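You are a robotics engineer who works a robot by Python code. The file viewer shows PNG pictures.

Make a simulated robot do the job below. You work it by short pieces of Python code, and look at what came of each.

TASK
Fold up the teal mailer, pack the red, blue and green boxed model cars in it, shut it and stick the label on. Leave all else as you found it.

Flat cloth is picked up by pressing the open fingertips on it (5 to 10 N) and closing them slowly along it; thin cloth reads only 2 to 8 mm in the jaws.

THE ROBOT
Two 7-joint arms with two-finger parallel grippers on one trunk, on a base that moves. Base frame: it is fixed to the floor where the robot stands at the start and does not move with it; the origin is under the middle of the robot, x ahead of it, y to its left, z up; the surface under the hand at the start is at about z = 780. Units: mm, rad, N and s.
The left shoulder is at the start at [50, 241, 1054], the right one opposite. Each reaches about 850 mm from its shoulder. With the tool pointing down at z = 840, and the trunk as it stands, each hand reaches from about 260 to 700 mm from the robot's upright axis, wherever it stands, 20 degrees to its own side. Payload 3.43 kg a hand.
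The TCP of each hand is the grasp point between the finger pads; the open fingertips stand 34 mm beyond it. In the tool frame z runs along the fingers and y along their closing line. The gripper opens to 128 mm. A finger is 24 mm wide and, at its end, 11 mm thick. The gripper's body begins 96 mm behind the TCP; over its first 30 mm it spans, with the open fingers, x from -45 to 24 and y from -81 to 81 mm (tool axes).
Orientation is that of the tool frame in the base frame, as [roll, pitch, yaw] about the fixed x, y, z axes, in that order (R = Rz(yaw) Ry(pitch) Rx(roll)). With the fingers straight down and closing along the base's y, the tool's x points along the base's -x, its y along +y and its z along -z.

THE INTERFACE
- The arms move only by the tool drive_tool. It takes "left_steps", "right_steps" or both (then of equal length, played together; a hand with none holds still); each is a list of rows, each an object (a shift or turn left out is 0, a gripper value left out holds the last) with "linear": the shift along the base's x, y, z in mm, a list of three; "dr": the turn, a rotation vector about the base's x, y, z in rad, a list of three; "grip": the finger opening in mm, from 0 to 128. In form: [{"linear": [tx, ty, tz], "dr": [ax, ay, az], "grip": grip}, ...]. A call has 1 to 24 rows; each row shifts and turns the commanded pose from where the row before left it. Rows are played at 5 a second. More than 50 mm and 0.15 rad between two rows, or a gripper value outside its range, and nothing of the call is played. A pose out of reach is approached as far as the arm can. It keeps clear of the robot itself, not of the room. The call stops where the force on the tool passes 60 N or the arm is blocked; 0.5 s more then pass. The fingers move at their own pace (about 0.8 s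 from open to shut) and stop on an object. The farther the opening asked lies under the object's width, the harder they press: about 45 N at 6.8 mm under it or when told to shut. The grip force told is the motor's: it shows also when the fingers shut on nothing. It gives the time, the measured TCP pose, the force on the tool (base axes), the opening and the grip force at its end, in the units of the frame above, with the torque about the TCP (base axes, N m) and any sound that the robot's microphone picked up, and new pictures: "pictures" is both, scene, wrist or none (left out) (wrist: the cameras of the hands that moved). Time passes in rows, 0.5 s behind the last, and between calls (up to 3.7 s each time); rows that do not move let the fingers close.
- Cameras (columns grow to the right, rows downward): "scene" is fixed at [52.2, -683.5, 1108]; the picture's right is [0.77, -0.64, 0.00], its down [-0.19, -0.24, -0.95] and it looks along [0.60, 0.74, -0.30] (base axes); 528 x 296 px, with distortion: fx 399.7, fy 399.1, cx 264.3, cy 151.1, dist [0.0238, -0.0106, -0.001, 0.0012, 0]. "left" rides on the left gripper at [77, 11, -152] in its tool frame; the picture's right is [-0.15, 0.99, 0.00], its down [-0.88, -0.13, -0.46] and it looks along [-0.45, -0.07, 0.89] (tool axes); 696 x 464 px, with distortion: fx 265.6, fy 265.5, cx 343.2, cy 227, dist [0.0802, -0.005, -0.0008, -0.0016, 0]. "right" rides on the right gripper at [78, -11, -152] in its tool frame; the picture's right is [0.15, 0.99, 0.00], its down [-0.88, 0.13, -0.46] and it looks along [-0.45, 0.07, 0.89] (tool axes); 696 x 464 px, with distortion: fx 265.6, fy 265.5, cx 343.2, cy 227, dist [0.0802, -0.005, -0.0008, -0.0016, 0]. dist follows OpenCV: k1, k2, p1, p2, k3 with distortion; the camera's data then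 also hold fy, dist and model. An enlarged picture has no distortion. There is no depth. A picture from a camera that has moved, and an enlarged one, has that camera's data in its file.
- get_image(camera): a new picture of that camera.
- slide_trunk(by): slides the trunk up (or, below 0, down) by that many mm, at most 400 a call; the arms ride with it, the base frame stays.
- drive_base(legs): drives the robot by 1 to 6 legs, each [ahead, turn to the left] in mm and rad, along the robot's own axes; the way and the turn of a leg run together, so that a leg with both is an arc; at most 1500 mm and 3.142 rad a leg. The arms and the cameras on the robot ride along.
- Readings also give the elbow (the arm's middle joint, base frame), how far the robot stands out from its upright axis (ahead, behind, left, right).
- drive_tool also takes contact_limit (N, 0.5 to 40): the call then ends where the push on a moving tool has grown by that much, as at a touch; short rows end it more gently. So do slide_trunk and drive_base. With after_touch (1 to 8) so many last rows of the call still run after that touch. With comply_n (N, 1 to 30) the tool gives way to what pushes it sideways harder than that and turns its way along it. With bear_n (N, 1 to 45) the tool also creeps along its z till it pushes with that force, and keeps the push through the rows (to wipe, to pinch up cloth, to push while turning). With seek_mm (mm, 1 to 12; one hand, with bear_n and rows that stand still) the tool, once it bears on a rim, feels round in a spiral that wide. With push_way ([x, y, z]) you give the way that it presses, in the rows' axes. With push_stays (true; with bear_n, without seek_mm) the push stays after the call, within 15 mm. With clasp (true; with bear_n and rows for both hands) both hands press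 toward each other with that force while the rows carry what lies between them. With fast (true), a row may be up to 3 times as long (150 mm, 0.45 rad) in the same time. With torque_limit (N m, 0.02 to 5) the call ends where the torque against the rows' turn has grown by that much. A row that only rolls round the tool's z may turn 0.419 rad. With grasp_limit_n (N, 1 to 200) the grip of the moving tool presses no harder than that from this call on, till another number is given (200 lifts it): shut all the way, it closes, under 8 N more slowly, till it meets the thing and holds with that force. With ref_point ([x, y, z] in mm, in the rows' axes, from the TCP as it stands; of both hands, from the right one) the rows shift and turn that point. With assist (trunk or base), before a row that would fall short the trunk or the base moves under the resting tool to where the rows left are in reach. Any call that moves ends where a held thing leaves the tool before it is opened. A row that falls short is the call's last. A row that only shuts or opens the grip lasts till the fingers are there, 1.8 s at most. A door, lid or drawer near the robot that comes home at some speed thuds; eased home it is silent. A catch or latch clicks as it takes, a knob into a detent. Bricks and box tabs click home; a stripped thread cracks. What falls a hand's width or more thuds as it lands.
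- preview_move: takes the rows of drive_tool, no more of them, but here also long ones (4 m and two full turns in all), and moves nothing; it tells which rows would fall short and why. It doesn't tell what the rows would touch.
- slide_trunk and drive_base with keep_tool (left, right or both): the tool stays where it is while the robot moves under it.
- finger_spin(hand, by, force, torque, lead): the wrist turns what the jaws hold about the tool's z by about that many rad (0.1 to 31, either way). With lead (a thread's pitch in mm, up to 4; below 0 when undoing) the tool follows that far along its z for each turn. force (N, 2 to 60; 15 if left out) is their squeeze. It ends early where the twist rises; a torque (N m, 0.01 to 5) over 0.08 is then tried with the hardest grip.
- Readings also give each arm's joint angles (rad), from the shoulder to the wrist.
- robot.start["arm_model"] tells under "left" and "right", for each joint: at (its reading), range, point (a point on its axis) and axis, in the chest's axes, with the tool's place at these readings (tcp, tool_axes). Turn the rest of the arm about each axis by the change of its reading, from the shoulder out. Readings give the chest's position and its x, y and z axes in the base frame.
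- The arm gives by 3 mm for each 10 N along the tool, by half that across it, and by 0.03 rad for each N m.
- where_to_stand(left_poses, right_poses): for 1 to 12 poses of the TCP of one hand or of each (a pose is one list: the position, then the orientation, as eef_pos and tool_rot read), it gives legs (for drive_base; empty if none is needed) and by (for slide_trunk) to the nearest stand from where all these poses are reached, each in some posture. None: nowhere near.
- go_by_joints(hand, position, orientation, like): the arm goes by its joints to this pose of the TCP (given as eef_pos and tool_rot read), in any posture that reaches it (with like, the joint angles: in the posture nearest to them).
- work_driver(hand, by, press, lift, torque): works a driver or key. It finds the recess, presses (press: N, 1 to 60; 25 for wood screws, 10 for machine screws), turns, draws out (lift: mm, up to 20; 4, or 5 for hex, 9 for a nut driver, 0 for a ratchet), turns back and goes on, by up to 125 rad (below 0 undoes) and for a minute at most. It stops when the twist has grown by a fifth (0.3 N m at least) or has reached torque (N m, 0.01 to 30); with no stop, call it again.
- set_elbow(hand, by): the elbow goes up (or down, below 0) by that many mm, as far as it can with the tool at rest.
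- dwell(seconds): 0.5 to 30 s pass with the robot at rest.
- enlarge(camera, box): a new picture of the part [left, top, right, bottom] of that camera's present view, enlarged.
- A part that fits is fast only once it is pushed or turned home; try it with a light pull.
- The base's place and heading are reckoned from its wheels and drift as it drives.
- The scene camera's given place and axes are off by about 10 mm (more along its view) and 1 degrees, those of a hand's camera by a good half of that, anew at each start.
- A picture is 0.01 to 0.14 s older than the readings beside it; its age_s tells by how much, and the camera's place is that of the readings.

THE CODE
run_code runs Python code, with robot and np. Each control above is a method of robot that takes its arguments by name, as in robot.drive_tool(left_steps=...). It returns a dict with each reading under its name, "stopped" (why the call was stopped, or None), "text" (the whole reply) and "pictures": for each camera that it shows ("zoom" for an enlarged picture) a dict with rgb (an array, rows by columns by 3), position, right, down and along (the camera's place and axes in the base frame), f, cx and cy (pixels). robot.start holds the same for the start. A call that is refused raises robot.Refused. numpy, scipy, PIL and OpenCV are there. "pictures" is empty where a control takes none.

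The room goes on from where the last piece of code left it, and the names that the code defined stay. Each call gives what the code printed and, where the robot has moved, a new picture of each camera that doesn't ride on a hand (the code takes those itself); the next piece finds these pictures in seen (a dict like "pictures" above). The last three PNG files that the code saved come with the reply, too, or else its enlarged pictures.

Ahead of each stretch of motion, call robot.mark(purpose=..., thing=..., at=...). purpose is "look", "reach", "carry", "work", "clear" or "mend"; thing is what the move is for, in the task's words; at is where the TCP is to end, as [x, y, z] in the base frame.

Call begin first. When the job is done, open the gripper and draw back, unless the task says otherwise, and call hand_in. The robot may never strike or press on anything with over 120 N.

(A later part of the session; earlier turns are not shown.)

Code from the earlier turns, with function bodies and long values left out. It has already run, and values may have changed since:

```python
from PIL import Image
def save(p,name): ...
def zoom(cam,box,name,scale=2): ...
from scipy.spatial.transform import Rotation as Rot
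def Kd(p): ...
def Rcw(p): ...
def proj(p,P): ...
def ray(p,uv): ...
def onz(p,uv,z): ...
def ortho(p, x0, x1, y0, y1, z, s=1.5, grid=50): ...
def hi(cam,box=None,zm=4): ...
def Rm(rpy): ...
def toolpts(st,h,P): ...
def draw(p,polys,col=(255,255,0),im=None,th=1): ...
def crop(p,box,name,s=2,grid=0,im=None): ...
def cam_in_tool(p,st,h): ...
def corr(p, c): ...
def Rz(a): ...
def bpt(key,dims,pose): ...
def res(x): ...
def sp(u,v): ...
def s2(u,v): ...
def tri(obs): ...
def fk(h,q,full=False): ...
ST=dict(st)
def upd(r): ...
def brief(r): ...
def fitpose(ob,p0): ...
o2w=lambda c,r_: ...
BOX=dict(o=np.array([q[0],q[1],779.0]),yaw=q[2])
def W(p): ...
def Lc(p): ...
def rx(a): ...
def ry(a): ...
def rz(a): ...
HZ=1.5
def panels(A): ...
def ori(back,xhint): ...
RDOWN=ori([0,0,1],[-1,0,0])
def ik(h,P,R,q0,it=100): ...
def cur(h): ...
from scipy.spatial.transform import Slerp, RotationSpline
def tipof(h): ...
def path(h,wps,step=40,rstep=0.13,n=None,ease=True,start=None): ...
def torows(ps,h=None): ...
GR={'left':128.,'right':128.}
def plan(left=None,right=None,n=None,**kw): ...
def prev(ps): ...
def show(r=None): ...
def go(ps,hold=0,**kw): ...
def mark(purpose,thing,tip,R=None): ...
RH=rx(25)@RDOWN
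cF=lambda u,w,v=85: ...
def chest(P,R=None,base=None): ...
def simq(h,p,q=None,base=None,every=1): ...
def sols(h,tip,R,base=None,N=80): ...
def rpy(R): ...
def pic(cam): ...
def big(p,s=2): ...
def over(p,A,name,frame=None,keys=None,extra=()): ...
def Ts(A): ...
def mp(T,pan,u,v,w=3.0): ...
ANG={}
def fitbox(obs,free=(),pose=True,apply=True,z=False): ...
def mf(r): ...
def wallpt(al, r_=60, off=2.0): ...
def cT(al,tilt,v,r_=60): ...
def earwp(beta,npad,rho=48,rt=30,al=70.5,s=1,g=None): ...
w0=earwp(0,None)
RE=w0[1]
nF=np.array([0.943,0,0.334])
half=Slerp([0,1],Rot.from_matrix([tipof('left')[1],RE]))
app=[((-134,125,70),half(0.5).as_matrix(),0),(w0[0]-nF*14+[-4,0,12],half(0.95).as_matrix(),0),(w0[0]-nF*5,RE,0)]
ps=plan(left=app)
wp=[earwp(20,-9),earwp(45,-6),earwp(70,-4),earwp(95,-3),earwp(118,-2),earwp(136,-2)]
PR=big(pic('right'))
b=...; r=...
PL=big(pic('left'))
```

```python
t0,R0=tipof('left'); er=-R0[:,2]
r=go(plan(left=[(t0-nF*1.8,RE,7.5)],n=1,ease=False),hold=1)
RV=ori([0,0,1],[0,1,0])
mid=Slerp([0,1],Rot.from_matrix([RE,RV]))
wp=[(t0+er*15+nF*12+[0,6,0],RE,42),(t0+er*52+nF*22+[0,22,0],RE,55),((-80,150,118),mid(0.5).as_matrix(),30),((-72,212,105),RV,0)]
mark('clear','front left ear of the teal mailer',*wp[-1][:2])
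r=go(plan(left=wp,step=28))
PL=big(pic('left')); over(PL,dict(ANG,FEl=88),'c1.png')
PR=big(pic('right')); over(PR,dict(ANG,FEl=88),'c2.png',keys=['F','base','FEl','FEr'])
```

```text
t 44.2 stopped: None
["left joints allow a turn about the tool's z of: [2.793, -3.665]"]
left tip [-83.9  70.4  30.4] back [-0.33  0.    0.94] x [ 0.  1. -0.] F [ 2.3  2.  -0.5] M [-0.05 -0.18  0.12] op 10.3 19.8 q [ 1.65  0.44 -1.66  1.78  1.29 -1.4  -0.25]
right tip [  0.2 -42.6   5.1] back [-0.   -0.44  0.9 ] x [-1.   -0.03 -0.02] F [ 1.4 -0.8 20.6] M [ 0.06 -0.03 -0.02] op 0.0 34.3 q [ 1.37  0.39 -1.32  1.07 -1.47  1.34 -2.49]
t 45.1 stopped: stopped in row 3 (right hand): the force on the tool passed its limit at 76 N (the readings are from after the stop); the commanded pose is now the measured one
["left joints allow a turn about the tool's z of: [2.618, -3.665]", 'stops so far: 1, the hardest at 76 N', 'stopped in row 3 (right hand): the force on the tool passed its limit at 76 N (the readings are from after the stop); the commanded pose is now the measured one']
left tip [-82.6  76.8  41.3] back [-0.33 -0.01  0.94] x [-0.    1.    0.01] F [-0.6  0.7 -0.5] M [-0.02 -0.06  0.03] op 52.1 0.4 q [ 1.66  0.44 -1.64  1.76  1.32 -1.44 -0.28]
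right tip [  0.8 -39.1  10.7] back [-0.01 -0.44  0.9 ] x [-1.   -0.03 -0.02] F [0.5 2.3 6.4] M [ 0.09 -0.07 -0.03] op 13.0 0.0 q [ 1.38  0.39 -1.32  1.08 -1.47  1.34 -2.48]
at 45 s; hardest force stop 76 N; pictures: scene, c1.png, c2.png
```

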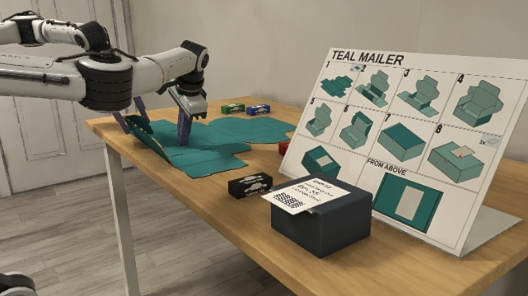

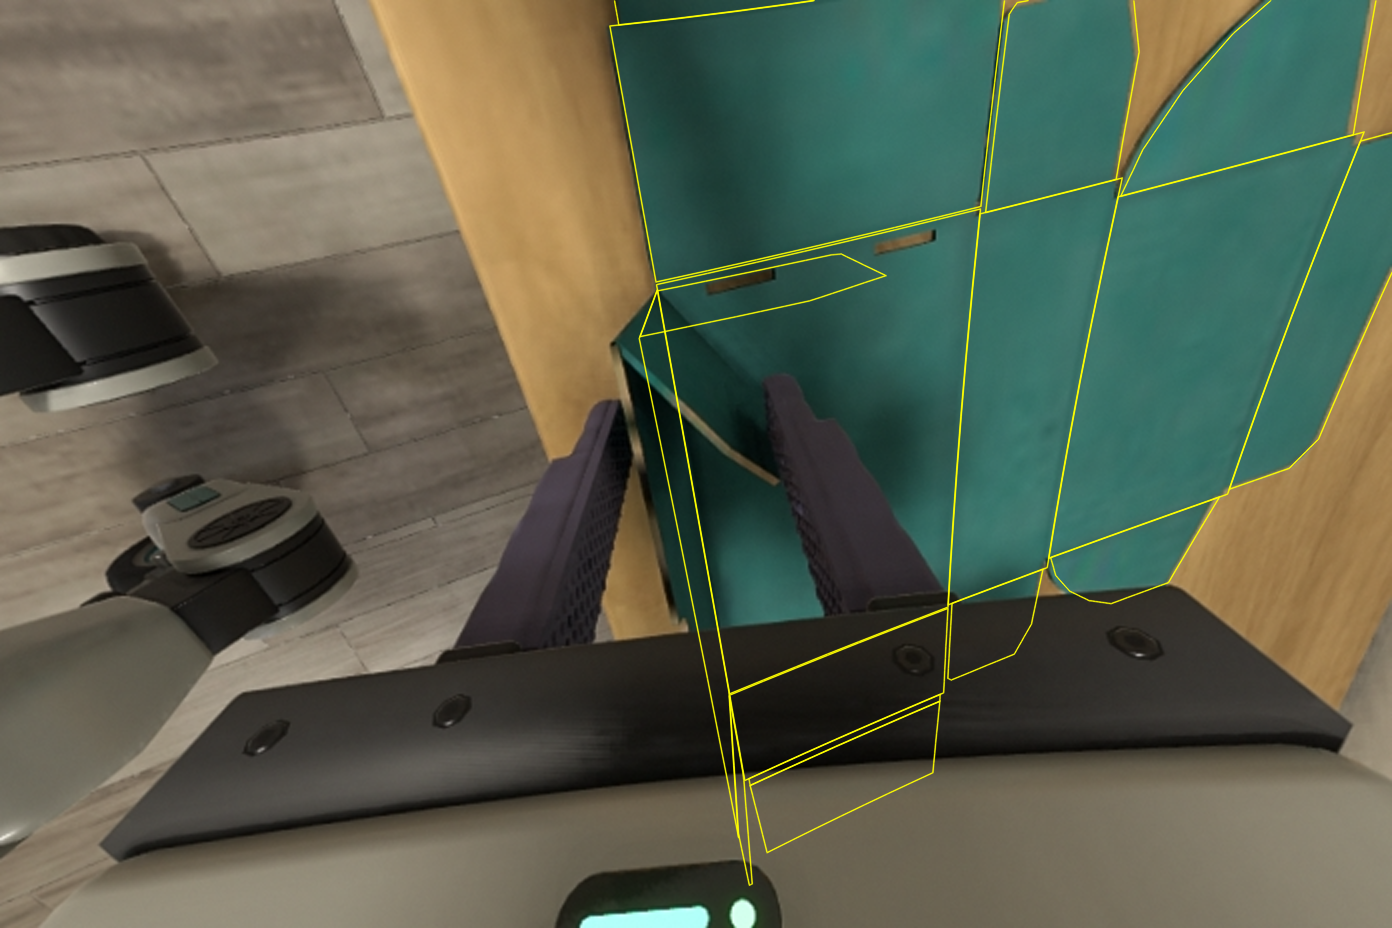

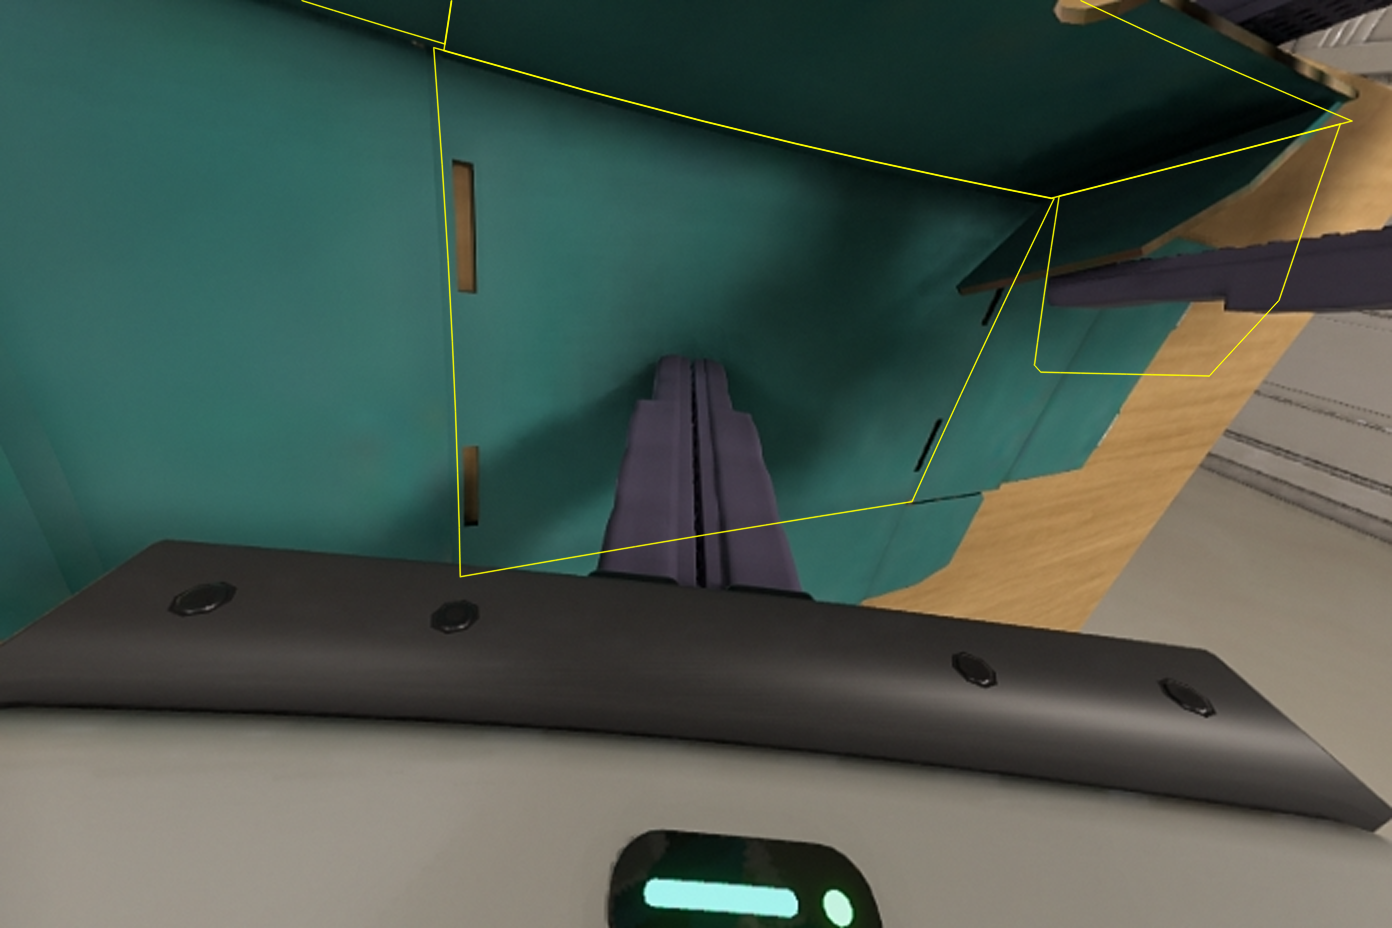

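```python
print(r['text'])
print(torows(plan(left=wp,step=28)['left'])[:4])
r=upd(robot.dwell(seconds=0.5)); print(r['text'])
```

```text
time: 45.1
left_eef_pos: [482.9, 406.3, 853.4]
left_tool_rot: [2.807, -0.009, 1.444]
left_ft_force: [-0.5, 0.8, -0.5]
left_moment: [-0.03, -0.06, 0.03]
left_opening: 52.1
left_grasp_force: 0.4
left_joint angles: [1.656, 0.442, -1.641, 1.763, 1.318, -1.436, -0.279]
left_elbow: [336.3, 702.6, 1088.1]
right_eef_pos: [559.7, 264.7, 821.2]
right_tool_rot: [2.684, 0.025, 3.042]
right_ft_force: [0.8, 2.2, 6.4]
right_moment: [0.08, -0.08, -0.03]
right_opening: 13.0
right_grasp_force: 0.0
right_joint angles: [1.379, 0.386, -1.316, 1.082, -1.47, 1.337, -2.482]
right_elbow: [286.6, 10.9, 1014.2]
left joints allow a turn about the tool's z of: [2.618, -3.665]
trunk travel left (down, up): [-236.0, 165.0]
robot x, y, heading: [-33.4, 375.9, -0.069]
stands out: [637.0, 280.0, 412.0, 409.0]
chest position: [-29.7, 374.0, 1065.6]
chest axes: [[0.9974, -0.0719, 0.0013], [0.0719, 0.9974, -0.0007], [-0.0013, 0.0008, 1.0]]
stops so far: 1, the hardest at 76 N
stopped in row 3 (right hand): the force on the tool passed its limit at 76 N (the readings are from after the stop); the commanded pose is now the measured one
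[{'linear': [4.6, 0.15, 12.13], 'dr': [-0.00966, -0.00456, -0.00087], 'grip': 43.7}, {'linear': [-1.3, 10.27, 24.97], 'dr': [0.0, 0.0, 0.0], 'grip': 51.7}, {'linear': [2.73, 15.12, 18.39], 'dr': [0.00491, 0.03822, 0.0], 'grip': 49.3}, {'linear': [5.35, 22.14, 15.53], 'dr': [0.00833, 0.06493, 0.0], 'grip': 39.7}]
time: 45.9
left_eef_pos: [483.7, 405.5, 852.9]
left_tool_rot: [2.807, -0.009, 1.443]
left_ft_force: [0.4, 0.0, 0.4]
left_mean force: [0.85, 0.07, 0.47]
left_moment: [-0.01, -0.04, 0.0]
left_opening: 52.1
left_grasp_force: 0.0
left_joint angles: [1.655, 0.442, -1.641, 1.765, 1.318, -1.435, -0.279]
left_elbow: [336.3, 702.6, 1088.1]
right_eef_pos: [559.3, 262.5, 818.3]
right_tool_rot: [2.687, 0.019, 3.04]
right_ft_force: [-0.3, -1.7, 3.9]
right_mean force: [-0.59, -1.48, 4.6]
right_moment: [-0.02, 0.02, -0.05]
right_opening: 0.0
right_grasp_force: 0.0
right_joint angles: [1.377, 0.387, -1.318, 1.08, -1.471, 1.34, -2.484]
right_elbow: [285.7, 9.7, 1014.0]
trunk travel left (down, up): [-236.0, 165.0]
robot x, y, heading: [-33.4, 375.8, -0.069]
stands out: [637.0, 280.0, 412.0, 410.0]
chest position: [-29.2, 372.9, 1065.9]
chest axes: [[0.9974, -0.0723, 0.0006], [0.0723, 0.9974, 0.0001], [-0.0006, 0.0, 1.0]]
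stops so far: 1, the hardest at 76 N
at 46 s; pictures: scene
```

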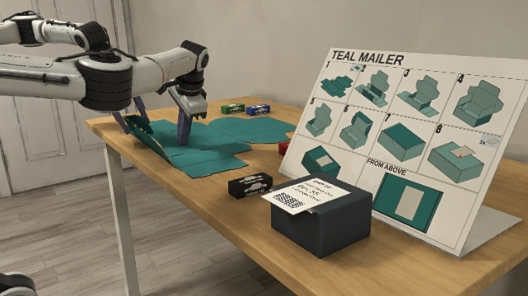

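```python
GR['left']=52.0
t0,R0=tipof('left'); er=-R0[:,2]
wp=[(t0+er*44+nF*16+[0,18,0],RE,52),((-80,150,118),mid(0.5).as_matrix(),30),((-72,212,105),RV,0)]
mark('clear','front left ear of the teal mailer',*wp[-1][:2])
r=go(plan(left=wp,step=28))
PL=big(pic('left')); over(PL,dict(ANG,FEl=88),'c1.png')
PR=big(pic('right')); over(PR,dict(ANG,FEl=88),'c2.png',keys=['F','base','FEl','FEr'])
```

```text
t 48.4 stopped: None
["left joints allow a turn about the tool's z of: [2.094, -3.84]", 'stops so far: 1, the hardest at 76 N']
left tip [-73.1 211.1 104.6] back [0. 0. 1.] x [-0.  1. -0.] F [ 0.4 -0.  -0.5] M [0.   0.   0.02] op 0.1 34.8 q [ 1.72  0.6  -1.53  1.38  1.67 -1.72 -0.83]
right tip [  0.7 -40.9   7.7] back [-0.01 -0.44  0.9 ] x [-1.   -0.03 -0.02] F [ 0.6 -0.8  4.9] M [-0.01 -0.01  0.  ] op 0.0 0.0 q [ 1.37  0.39 -1.32  1.08 -1.47  1.34 -2.48]
at 48 s; pictures: scene, c1.png, c2.png
```

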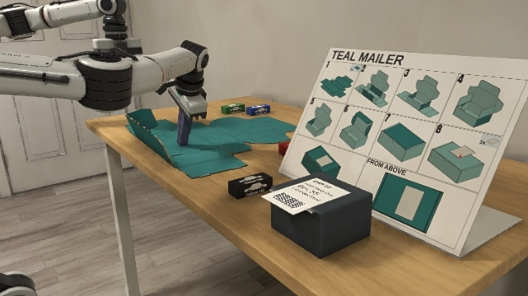

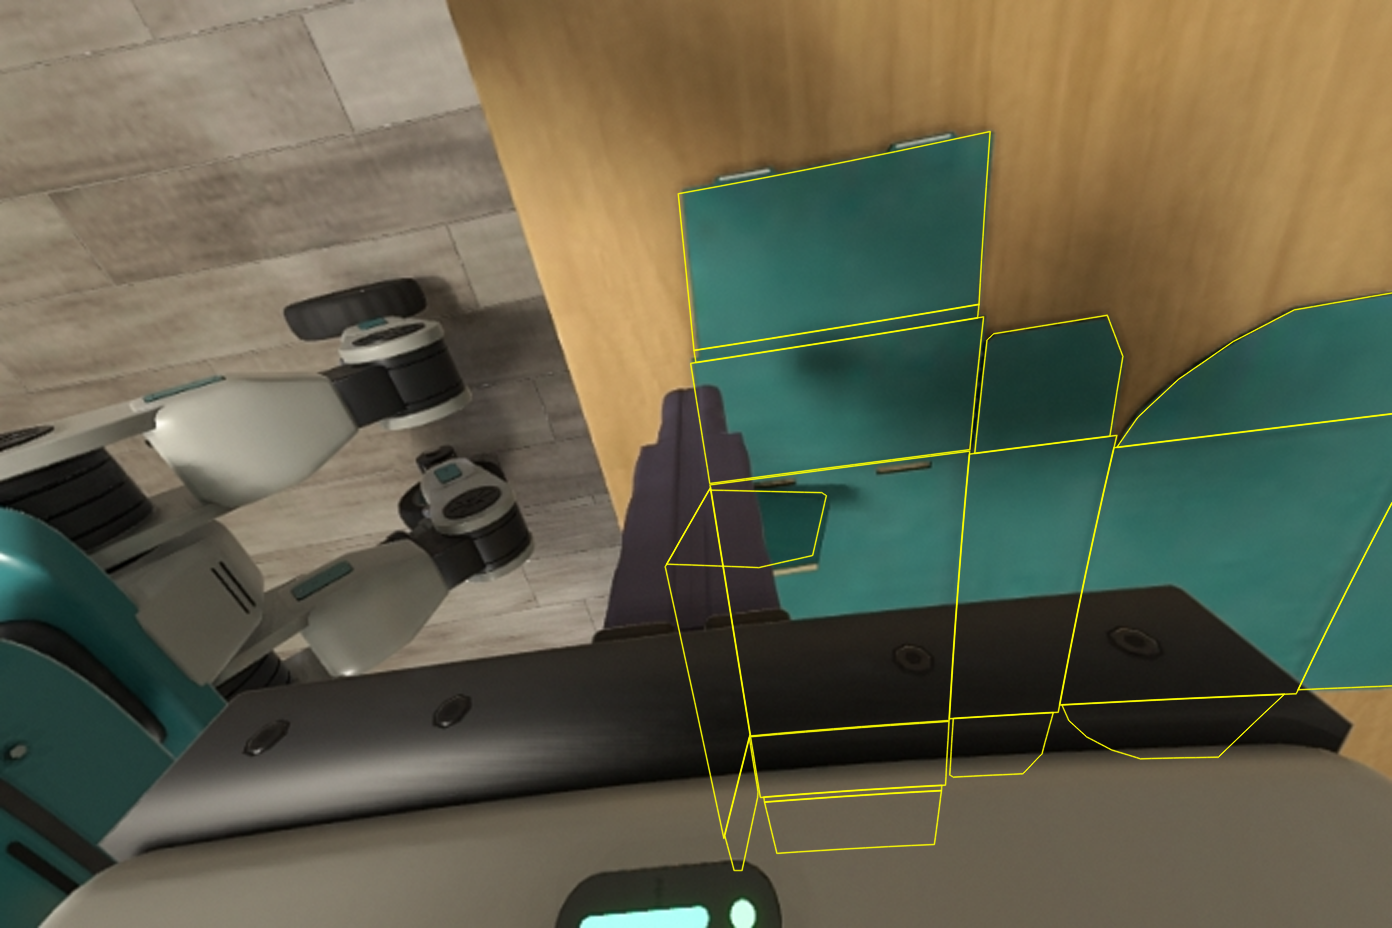

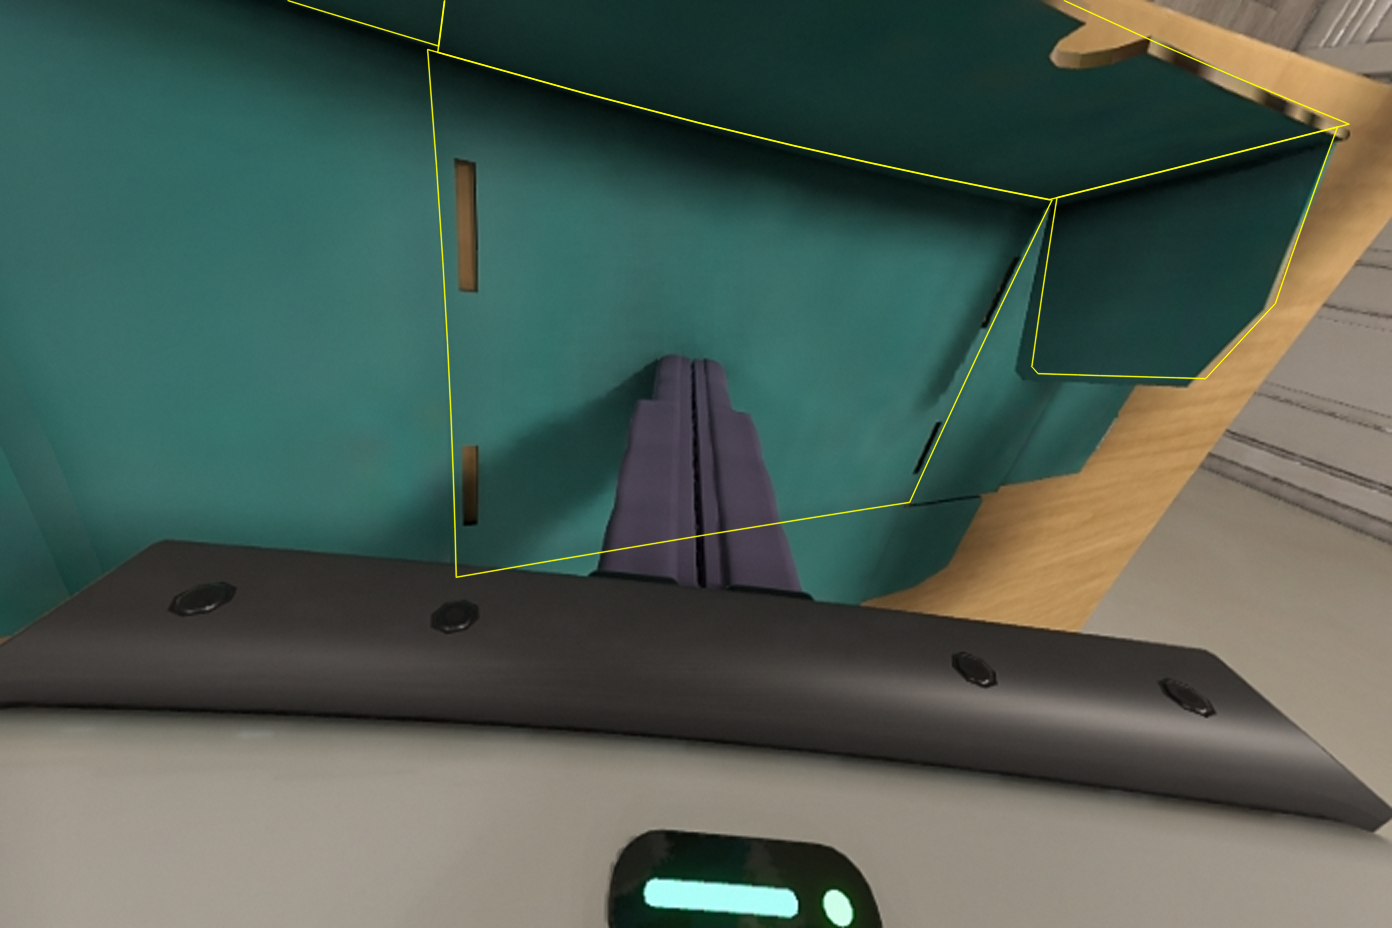

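```python
ANG.update(F=72,FEl=91)
print(Lc(ST['chest position']))
P,R=cur('right'); q=np.array(ST['right_joint angles'])
for b in np.linspace(0,185,5):
    q,e=ik('right',*chest(P,R,(b,0,0)),q); print(q.round(2),round(e,3))
mark('reach','back left ear of the teal mailer',(112,212,105),RV)
r=upd(robot.drive_base(legs=[[185,0]],keep_tool='right')); show(r); print(Lc(ST['chest position']),ST['stands out'])
PL=big(pic('left')); over(PL,ANG,'c1.png')
PR=big(pic('right')); over(PR,ANG,'c2.png',keys=['F','base','FEl','FEr','Sl','Il','BEl'])
```

```text
[-597.261  -20.184  286.9  ]
[ 1.37  0.39 -1.32  1.09 -1.47  1.34 -2.48] 0.0
[ 1.35  0.51 -1.33  1.37 -1.5   1.3  -2.32] 0.0
[ 1.33  0.61 -1.34  1.61 -1.53  1.27 -2.18] 0.0
[ 1.31  0.68 -1.36  1.81 -1.57  1.25 -2.04] 0.0
[ 1.3   0.74 -1.37  2.   -1.62  1.23 -1.91] 0.0
t 52.5 stopped: None
['stops so far: 1, the hardest at 76 N']
left tip [113.4 219.  103.3] back [-0.  0.  1.] x [ 0.  1. -0.] F [0.3 0.3 0.5] M [-0.02  0.04  0.01] op 0.1 34.5 q [ 1.72  0.6  -1.53  1.38  1.67 -1.72 -0.83]
right tip [  1.  -41.2   7.5] back [-0.01 -0.44  0.9 ] x [-1.   -0.02 -0.02] F [1.3 1.4 5.3] M [ 0.1  -0.06 -0.04] op 0.0 0.0 q [ 1.27  0.77 -1.34  2.01 -1.62  1.23 -1.93]
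[-411.447  -11.561  286.6  ] [603.0, 280.0, 464.0, 508.0]
at 53 s; pictures: scene, c1.png, c2.png
```

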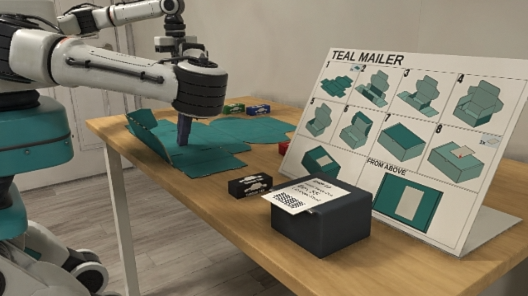

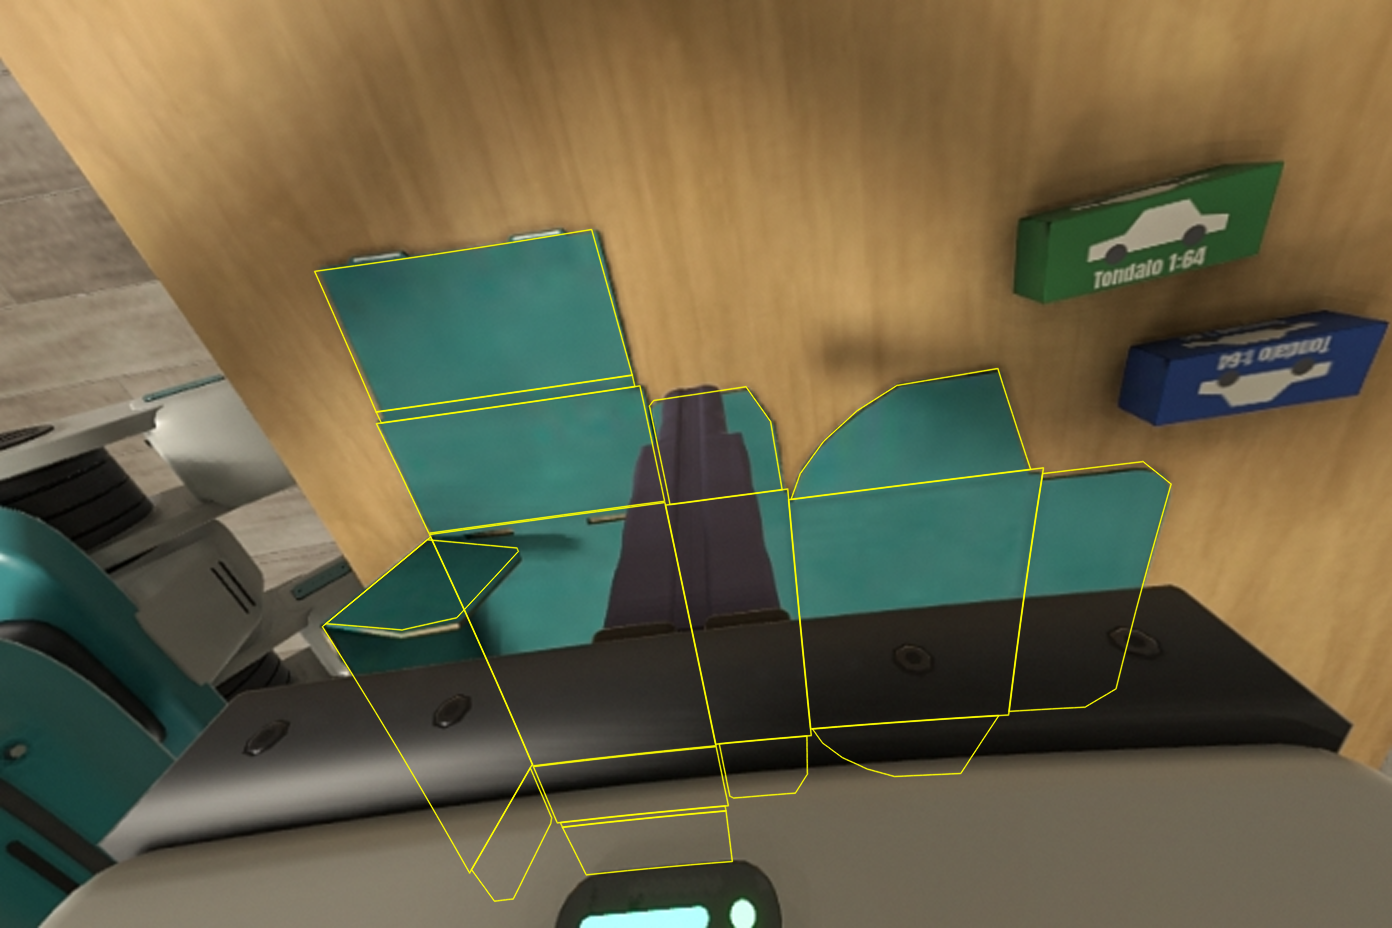

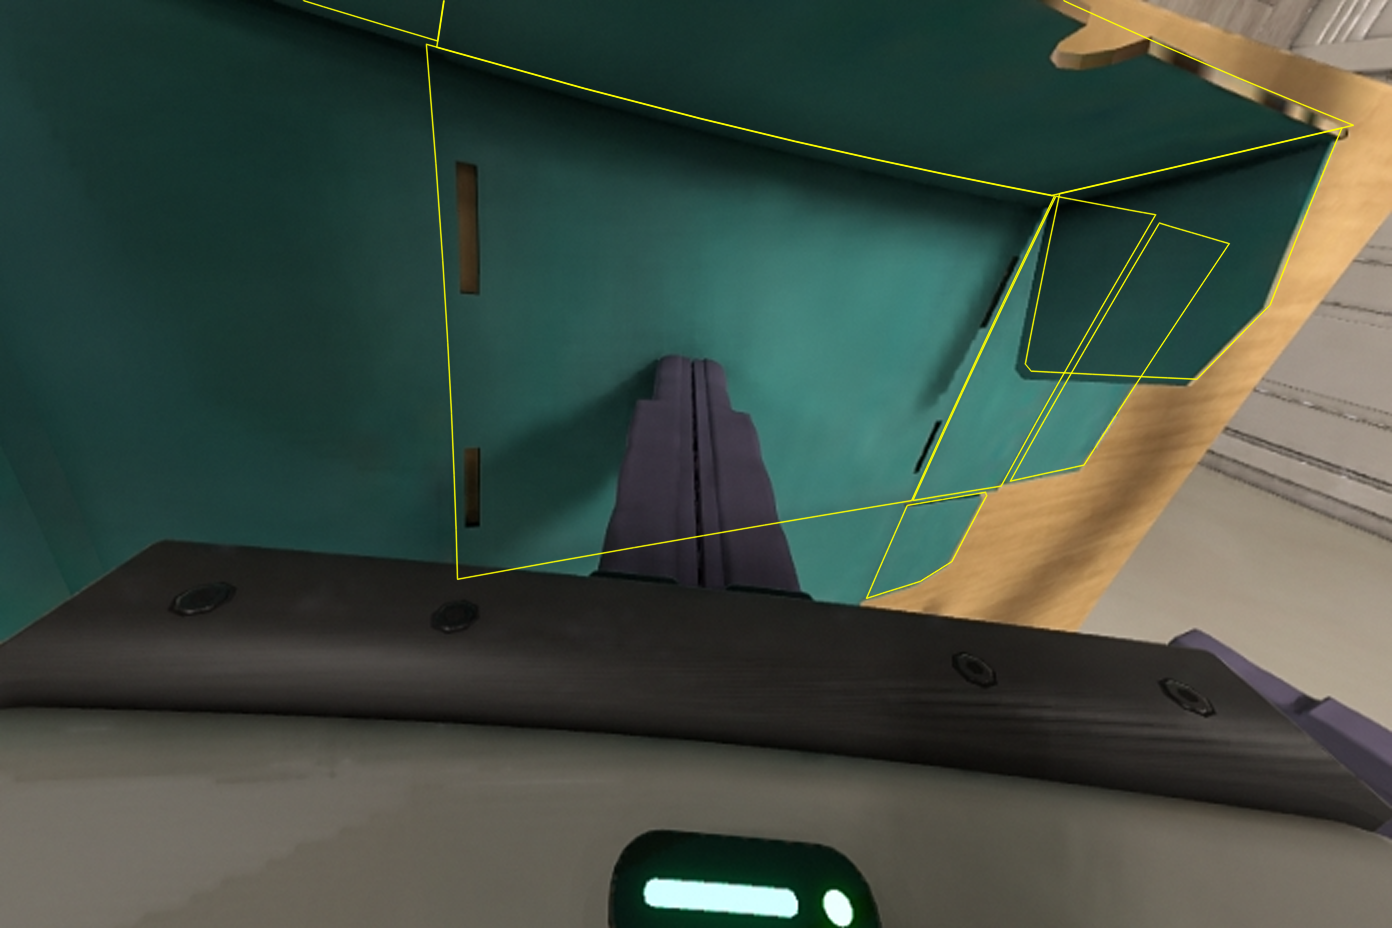

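```python
CARS={'green':onz(PL,[[1049,221],[1283,162],[1261,256],[1043,302]],812),'blue':onz(PL,[[1149,365],[1387,321],[1357,394],[1153,424]],812)}
for k_,v_ in CARS.items(): print(k_,v_.round(1).tolist(),np.linalg.norm(np.diff(np.r_[v_,v_[:1]],axis=0),axis=1))
print(onz(PL,[[1018,219],[1014,293]],780),onz(PL,[[1130,348],[1119,408]],780))
mark('work','teal mailer (hold its floor down)',tipof('right')[0],RH)
r=upd(robot.drive_tool(right_steps=[{}]*4,bear_n=32,push_way=[0,0,-1],push_stays=True)); show(r)
mark('reach','back left ear of the teal mailer',(108,203,0.5),RV)
r=go(plan(left=[((108,207,9),RV,0)],step=30))
r=go(plan(left=[((108,207,-4),RV,0)],n=6,ease=False),contact_limit=2.5)
```

```text
green [[868.5, 536.1, 812.0], [950.5, 530.1, 812.0], [950.0, 494.2, 812.0], [867.2, 501.3, 812.0]] [82.147 35.876 83.125 34.746]
blue [[913.2, 455.8, 812.0], [1002.1, 448.4, 812.0], [999.3, 413.8, 812.0], [917.6, 422.3, 812.0]] [89.214 34.773 82.087 33.756]
[[872.376 533.715 780.   ]
 [870.817 498.356 780.   ]] [[926.377 450.843 780.   ]
 [923.606 415.97  780.   ]]
t 53.5 stopped: None
["right joints allow a turn about the tool's z of: [4.887, -1.047]", 'stops so far: 1, the hardest at 76 N']
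left tip [112.2 219.2 104.8] back [-0.  0.  1.] x [ 0.  1. -0.] F [-0.6 -0.6 -1.2] M [ 0.03  0.01 -0.03] op 0.1 35.0 q [ 1.72  0.6  -1.53  1.38  1.67 -1.72 -0.83]
right tip [  0.6 -41.9   5.2] back [-0.02 -0.45  0.89] x [-1.   -0.02 -0.03] F [-3.3 -6.6 30.1] M [-0.02  0.21  0.  ] op 0.0 0.0 q [ 1.26  0.78 -1.34  2.01 -1.63  1.22 -1.94]
t 55.4 stopped: None
["left joints allow a turn about the tool's z of: [2.094, -3.665]", 'stops so far: 1, the hardest at 76 N']
left tip [108.6 209.3  10.8] back [-0.  0.  1.] x [ 0.  1. -0.] F [ 0.8 -0.3  1.1] M [-0.02 -0.01 -0.01] op 0.1 34.7 q [ 1.57  0.61 -1.6   1.44  1.57 -1.54 -0.79]
right tip [  0.6 -41.9   5.2] back [-0.01 -0.45  0.89] x [-1.   -0.03 -0.03] F [-4.3 -6.2 31.7] M [-0.    0.18  0.05] op 0.0 0.1 q [ 1.26  0.78 -1.34  2.01 -1.63  1.22 -1.95]
t 57.1 stopped: stopped in row 6 (left hand): the force on the tool changed by as much as was asked; the commanded pose now lies on the row's line, as far along as the tool got
["left joints allow a turn about the tool's z of: [2.094, -3.665]", 'stops so far: 1, the hardest at 76 N', "stopped in row 6 (left hand): the force on the tool changed by as much as was asked; the commanded pose now lies on the row's line, as far along as the tool got"]
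left tip [109.2 208.8  -0.8] back [0. 0. 1.] x [ 0.  1. -0.] F [ 0.1  0.5 -0.3] M [-0.    0.01 -0.02] op 0.1 34.9 q [ 1.55  0.6  -1.6   1.43  1.56 -1.53 -0.79]
right tip [  0.6 -41.9   5.2] back [-0.01 -0.45  0.89] x [-1.   -0.03 -0.03] F [-4.3 -6.3 32.2] M [-0.04  0.2   0.05] op 0.0 0.1 q [ 1.26  0.78 -1.34  2.01 -1.63  1.22 -1.95]
at 57 s; pictures: scene
```

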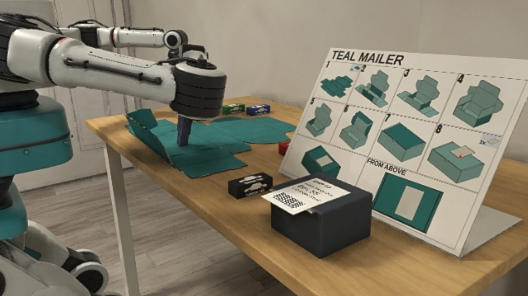

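```python
def wdir(d): return (Rz(BOX['yaw'])@np.array(d,float)).round(4).tolist()
mark('work','back left ear of the teal mailer',(108,202,0),RV)
r=upd(robot.drive_tool(left_steps=[{}]*4,bear_n=3.5,push_way=wdir([0,-1,0]))); show(r); mf(r)
z=zoom('right',[420,230,560,323],'c1.png',1)
z=zoom('left',[280,150,420,243],'c2.png',1)
```

```text
t 58.0 stopped: None
["left joints allow a turn about the tool's z of: [2.094, -3.665]", 'stops so far: 1, the hardest at 76 N']
left tip [108.9 205.4  -0.1] back [ 0. -0.  1.] x [-0.  1.  0.] F [0.6 2.3 2.1] M [ 0.09  0.   -0.02] op 0.1 34.4 q [ 1.55  0.59 -1.6   1.43  1.56 -1.53 -0.78]
right tip [  0.7 -41.8   5.2] back [-0.02 -0.45  0.89] x [-1.   -0.03 -0.03] F [-3.3 -5.8 31.3] M [-0.03  0.19  0.07] op 0.0 0.1 q [ 1.26  0.78 -1.34  2.01 -1.63  1.22 -1.95]
{'left': array([0.08, 0.94, 1.27]), 'right': array([-3.47, -5.96, 31.21])}
at 58 s; pictures: scene, c1.png, c2.png
```

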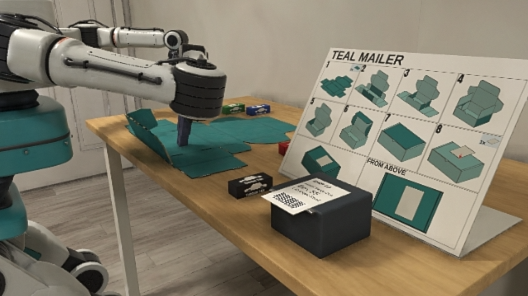

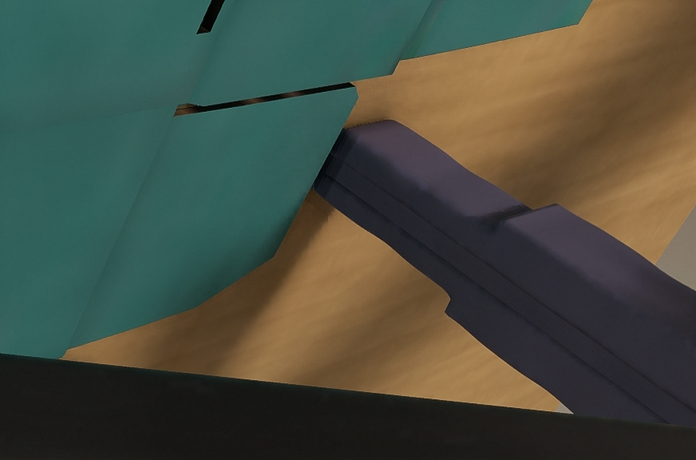

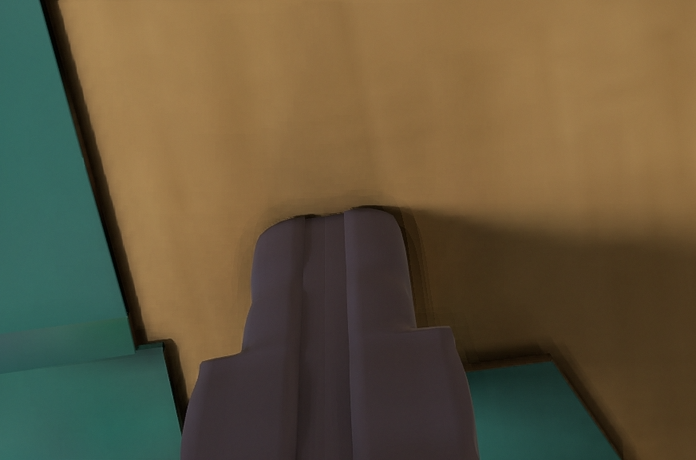

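```python
def lrow(d,dr=None,grip=None):
    r_=dict(linear=(Rz(BOX['yaw'])@np.array(d,float)).round(3).tolist())
    if dr is not None: r_['dr']=(Rz(BOX['yaw'])@np.array(dr,float)).round(5).tolist()
    if grip is not None: r_['grip']=grip
    return r_
rows=[lrow([0,-1.2,0]),lrow([0,-1.2,0]),lrow([0,-0.8,0.2]),{},{}]+[lrow([0,-0.1,1.0]),lrow([0,-0.1,1.5]),lrow([0,-0.2,2.5]),lrow([0,-0.3,3]),lrow([0,-0.5,3.5]),lrow([0,-0.7,3.5])]
r=upd(robot.drive_tool(left_steps=rows,bear_n=4,push_way=wdir([0,-1,0]))); show(r); mf(r)
z=zoom('right',[420,230,560,323],'c1.png',1)
```

```text
t 60.6 stopped: None
["left joints allow a turn about the tool's z of: [2.094, -3.665]", 'stops so far: 1, the hardest at 76 N']
left tip [108.8 195.8  14.6] back [0. 0. 1.] x [ 0.  1. -0.] F [-0.8  0.4  0.2] M [-0.01 -0.   -0.01] op 0.1 34.9 q [ 1.57  0.58 -1.58  1.43  1.57 -1.56 -0.77]
right tip [  0.6 -41.9   5.2] back [-0.01 -0.45  0.89] x [-1.   -0.03 -0.03] F [-3.9 -6.  31.5] M [-0.03  0.19  0.06] op 0.0 0.1 q [ 1.26  0.78 -1.34  2.01 -1.63  1.22 -1.95]
{}
at 61 s; pictures: scene, c1.png
```

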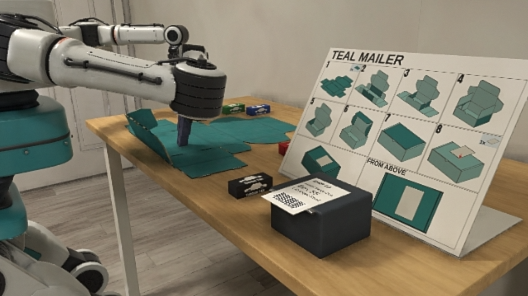

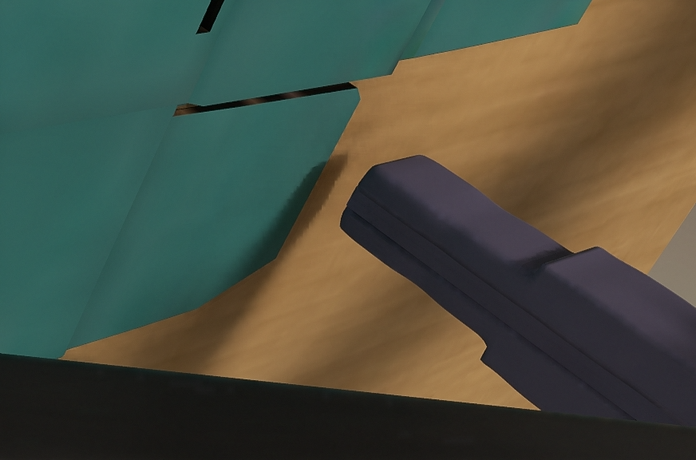

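```python
mark('mend','back left ear of the teal mailer',(106,202,0),RV)
r=go(plan(left=[((106,206,9),RV,0),((106,206,4),RV,0)],n=3,ease=False))
r=upd(robot.drive_tool(left_steps=[lrow([0,0,-2])]*5,contact_limit=2.5)); show(r)
r=upd(robot.drive_tool(left_steps=[lrow([0,-1.5,0]),lrow([0,-1.5,0]),{},{},{},{}],bear_n=7,push_way=wdir([0,-1,0]))); show(r); mf(r)
z=zoom('right',[440,240,556,317],'c1.png',1)
```

```text
t 61.6 stopped: None
["left joints allow a turn about the tool's z of: [2.094, -3.665]", 'stops so far: 1, the hardest at 76 N']
left tip [106.6 208.    4.4] back [0. 0. 1.] x [-0.  1. -0.] F [0.1 1.  0.7] M [0.01 0.01 0.  ] op 0.1 35.0 q [ 1.55  0.61 -1.58  1.44  1.56 -1.55 -0.78]
right tip [  0.6 -41.8   5.2] back [-0.01 -0.45  0.89] x [-1.   -0.03 -0.03] F [-4.2 -6.6 31.2] M [-0.01  0.22  0.06] op 0.0 0.1 q [ 1.26  0.78 -1.34  2.01 -1.63  1.22 -1.95]
t 62.9 stopped: stopped in row 4 (left hand): the force on the tool changed by as much as was asked; the commanded pose now lies on the row's line, as far along as the tool got
["left joints allow a turn about the tool's z of: [2.094, -3.665]", 'stops so far: 1, the hardest at 76 N', "stopped in row 4 (left hand): the force on the tool changed by as much as was asked; the commanded pose now lies on the row's line, as far along as the tool got"]
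left tip [105.8 206.8   0.8] back [0. 0. 1.] x [ 0.  1. -0.] F [ 0.5 -1.4  0. ] M [-0.01 -0.01  0.  ] op 0.1 34.7 q [ 1.54  0.61 -1.58  1.44  1.56 -1.54 -0.78]
right tip [  0.6 -41.8   5.2] back [-0.01 -0.45  0.89] x [-1.   -0.03 -0.03] F [-4.3 -5.9 31.2] M [-0.04  0.22  0.03] op 0.0 0.1 q [ 1.26  0.78 -1.34  2.01 -1.63  1.22 -1.95]
t 64.3 stopped: None
["left joints allow a turn about the tool's z of: [2.094, -3.665]", 'stops so far: 1, the hardest at 76 N']
left tip [107.1 200.6   0.3] back [ 0.   -0.01  1.  ] x [-0.    1.    0.01] F [-1.1  7.2 -0.6] M [ 0.24  0.02 -0.01] op 0.1 34.9 q [ 1.54  0.58 -1.58  1.44  1.55 -1.55 -0.76]
right tip [  0.7 -41.8   5.2] back [-0.02 -0.45  0.89] x [-1.   -0.03 -0.03] F [-2.9 -5.5 30.9] M [-0.02  0.22  0.05] op 0.0 0.1 q [ 1.26  0.78 -1.34  2.01 -1.63  1.22 -1.95]
{'left': array([-0.51,  6.97,  1.11]), 'right': array([-3.51, -6.47, 31.55])}
at 64 s; pictures: scene, c1.png
```

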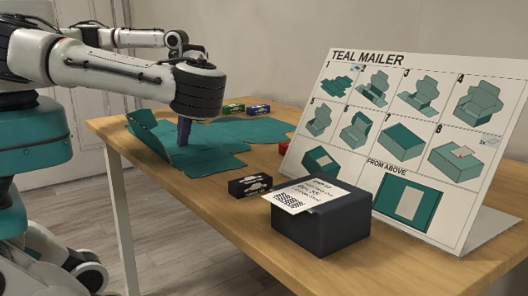

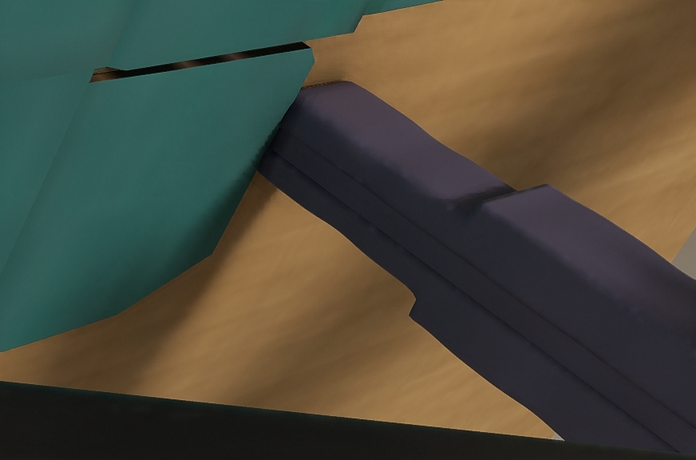

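```python
def arcrows(betas,rad,s=1,over=0.05):
    b=np.radians(betas); P=np.c_[0*b,s*rad*np.cos(b),rad*np.sin(b)]; D=np.diff(P,axis=0); D[:,1]-=s*over*np.abs(D[:,2])
    return [lrow(d) for d in D]
mark('work','back left ear of the teal mailer',(107,186,42),RV)
r=upd(robot.drive_tool(left_steps=arcrows([0,2.5,6.5,11.5,17,23,29,35],71),bear_n=7,push_way=wdir([0,-1,0]))); show(r)
z=zoom('right',[420,200,620,333],'c1.png',1)
z=zoom('scene',[150,90,260,152],'c2.png',1)
```

```text
t 66.2 stopped: None
["left joints allow a turn about the tool's z of: [2.269, -3.665]", 'stops so far: 1, the hardest at 76 N']
left tip [106.7 186.5  40.9] back [ 0. -0.  1.] x [-0.  1.  0.] F [-0.5  2.4  1.1] M [ 0.07 -0.02  0.04] op 0.1 35.2 q [ 1.6   0.55 -1.54  1.43  1.59 -1.62 -0.74]
right tip [  0.6 -41.8   5.2] back [-0.01 -0.45  0.89] x [-1.   -0.03 -0.03] F [-4.1 -6.1 31.7] M [-0.01  0.18  0.06] op 0.0 0.1 q [ 1.26  0.78 -1.34  2.01 -1.63  1.22 -1.95]
at 66 s; pictures: scene, c1.png, c2.png
```

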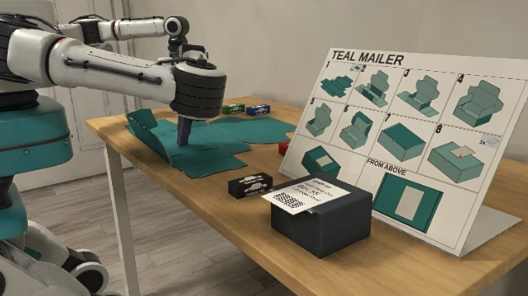

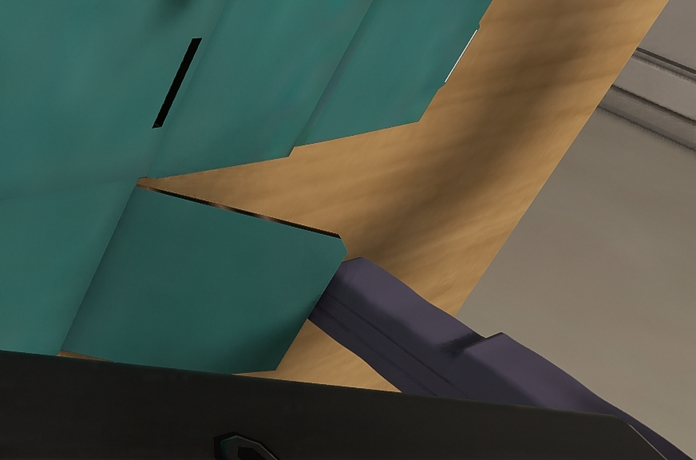

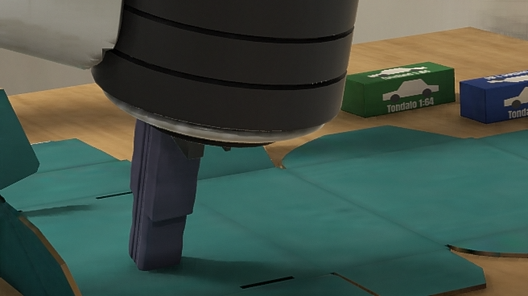

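```python
def Kpt(beta,r_=52,s=1,u=107):
    b=np.radians(beta); return np.array([u,s*(118+r_*np.cos(b)+1.5*np.sin(b)+12),HZ+r_*np.sin(b)-1.5*np.cos(b)])
wp=[((107,175.3,51),),((107,166,56.5),),((107,152,56),),((107,138,54),),(Kpt(100),),(Kpt(120),),(Kpt(140),),(Kpt(158),)]
mark('work','back left ear of the teal mailer',Kpt(173),RV)
r=go(plan(left=wp,step=13))
r=go(plan(left=[(Kpt(166),),(Kpt(174),)],n=4,ease=False),contact_limit=7)
z=zoom('right',[380,200,580,333],'c1.png',1)
```

```text
t 68.9 stopped: None
["left joints allow a turn about the tool's z of: [2.269, -3.491]", 'stops so far: 1, the hardest at 76 N']
left tip [106.6  81.5  23.2] back [0. 0. 1.] x [-0.  1. -0.] F [-1.1 -0.8  0.8] M [-0.    0.01 -0.01] op 0.1 34.8 q [ 1.56  0.29 -1.55  1.32  1.56 -1.59 -0.6 ]
right tip [  0.7 -41.8   5.2] back [-0.02 -0.45  0.89] x [-1.   -0.03 -0.03] F [-3.  -5.4 31.4] M [0.01 0.18 0.06] op 0.0 0.1 q [ 1.25  0.78 -1.35  2.   -1.63  1.21 -1.95]
t 70.0 stopped: None
["left joints allow a turn about the tool's z of: [2.269, -3.491]", 'stops so far: 1, the hardest at 76 N']
left tip [107.3  81.    9.6] back [ 0. -0.  1.] x [-0.  1.  0.] F [-0.6  0.2  5.4] M [-0.04 -0.01 -0.02] op 0.1 35.1 q [ 1.54  0.28 -1.56  1.31  1.54 -1.57 -0.6 ]
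right tip [  0.7 -41.8   5.2] back [-0.02 -0.45  0.89] x [-1.   -0.03 -0.03] F [-2.7 -5.9 32.1] M [-0.    0.19  0.05] op 0.0 0.0 q [ 1.25  0.78 -1.35  2.   -1.63  1.21 -1.95]
at 70 s; pictures: scene, c1.png
```

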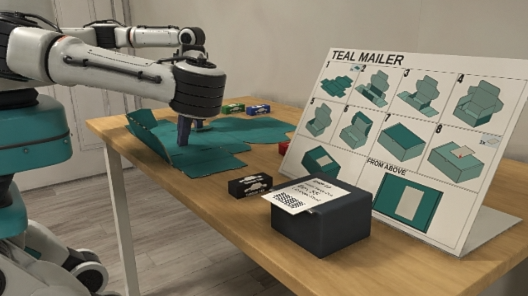

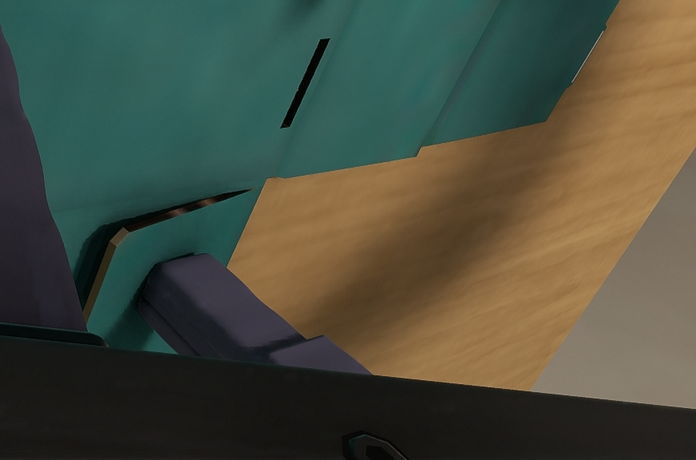

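```python
def sl(Ra,Rb,a): return Slerp([0,1],Rot.from_matrix([Ra,Rb]))(a).as_matrix()
LH=rx(-30)@RV
def earR(beta,npad,**k_):
    t_,R_,g_=earwp(beta,npad,al=80,s=-1,**k_); return (t_,ori(-R_[:,2],[0,1,0]),g_)
e0=earR(0,None); RER=e0[1]; n80=np.array([0.985,0,0.174]); R_now=tipof('right')[1]
wl=[((104,88,50),RV,0),((92,88,92),RV,0),((30,62,80),rx(-16)@RV,0),((-10,45,26),LH,0)]
wr=[((-5,-62,55),sl(R_now,RER,0.2),0),((-62,-125,102),sl(R_now,RV,0.6),0),((-126,-166,80),ry(-4)@RV,0),(e0[0]-n80*14,RER,0)]
ps=plan(left=wl,right=wr); prev(ps); simq('right',ps['right'],every=4)
```

```text
{'left': 16, 'right': 16} right hand would fall short: row 15, 16 (row 15: joint 4 at its end (1 is at the shoulder); short by 20.0 mm and 0.052 rad; the last pose is in reach with the trunk moved by -100.0 mm; with assist the robot looks for a place from which the rows are in reach)
0 [ 1.25  0.78 -1.35  2.01 -1.63  1.21 -1.95] 0.0 [ 273. -446.  -69.]
4 [ 1.4   0.83 -1.29  2.16 -1.62  1.38 -1.38] 0.0 [ 271. -457.  -33.]
8 [ 1.54  0.87 -1.25  2.29 -1.48  1.59 -0.8 ] 0.0 [ 265. -466.   -0.]
12 [ 1.6   0.9  -1.28  2.47 -1.4   1.69 -0.18] 0.0 [ 257. -473.   13.]
13 [ 1.55  0.87 -1.23  2.47 -1.4   1.76 -0.03] 0.015 [ 264. -466.    1.]
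14 [ 1.48  0.83 -1.2   2.47 -1.42  1.81  0.11] 0.015 [ 272. -458.  -13.]
15 [ 1.27  0.79 -1.13  2.48 -1.63  1.9   0.1 ] 0.041 [ 274. -448.  -60.]
16 [ 1.09  0.76 -1.07  2.48 -1.81  1.96  0.05] 0.045 [ 264. -442. -101.]
at 70 s; pictures: scene
```

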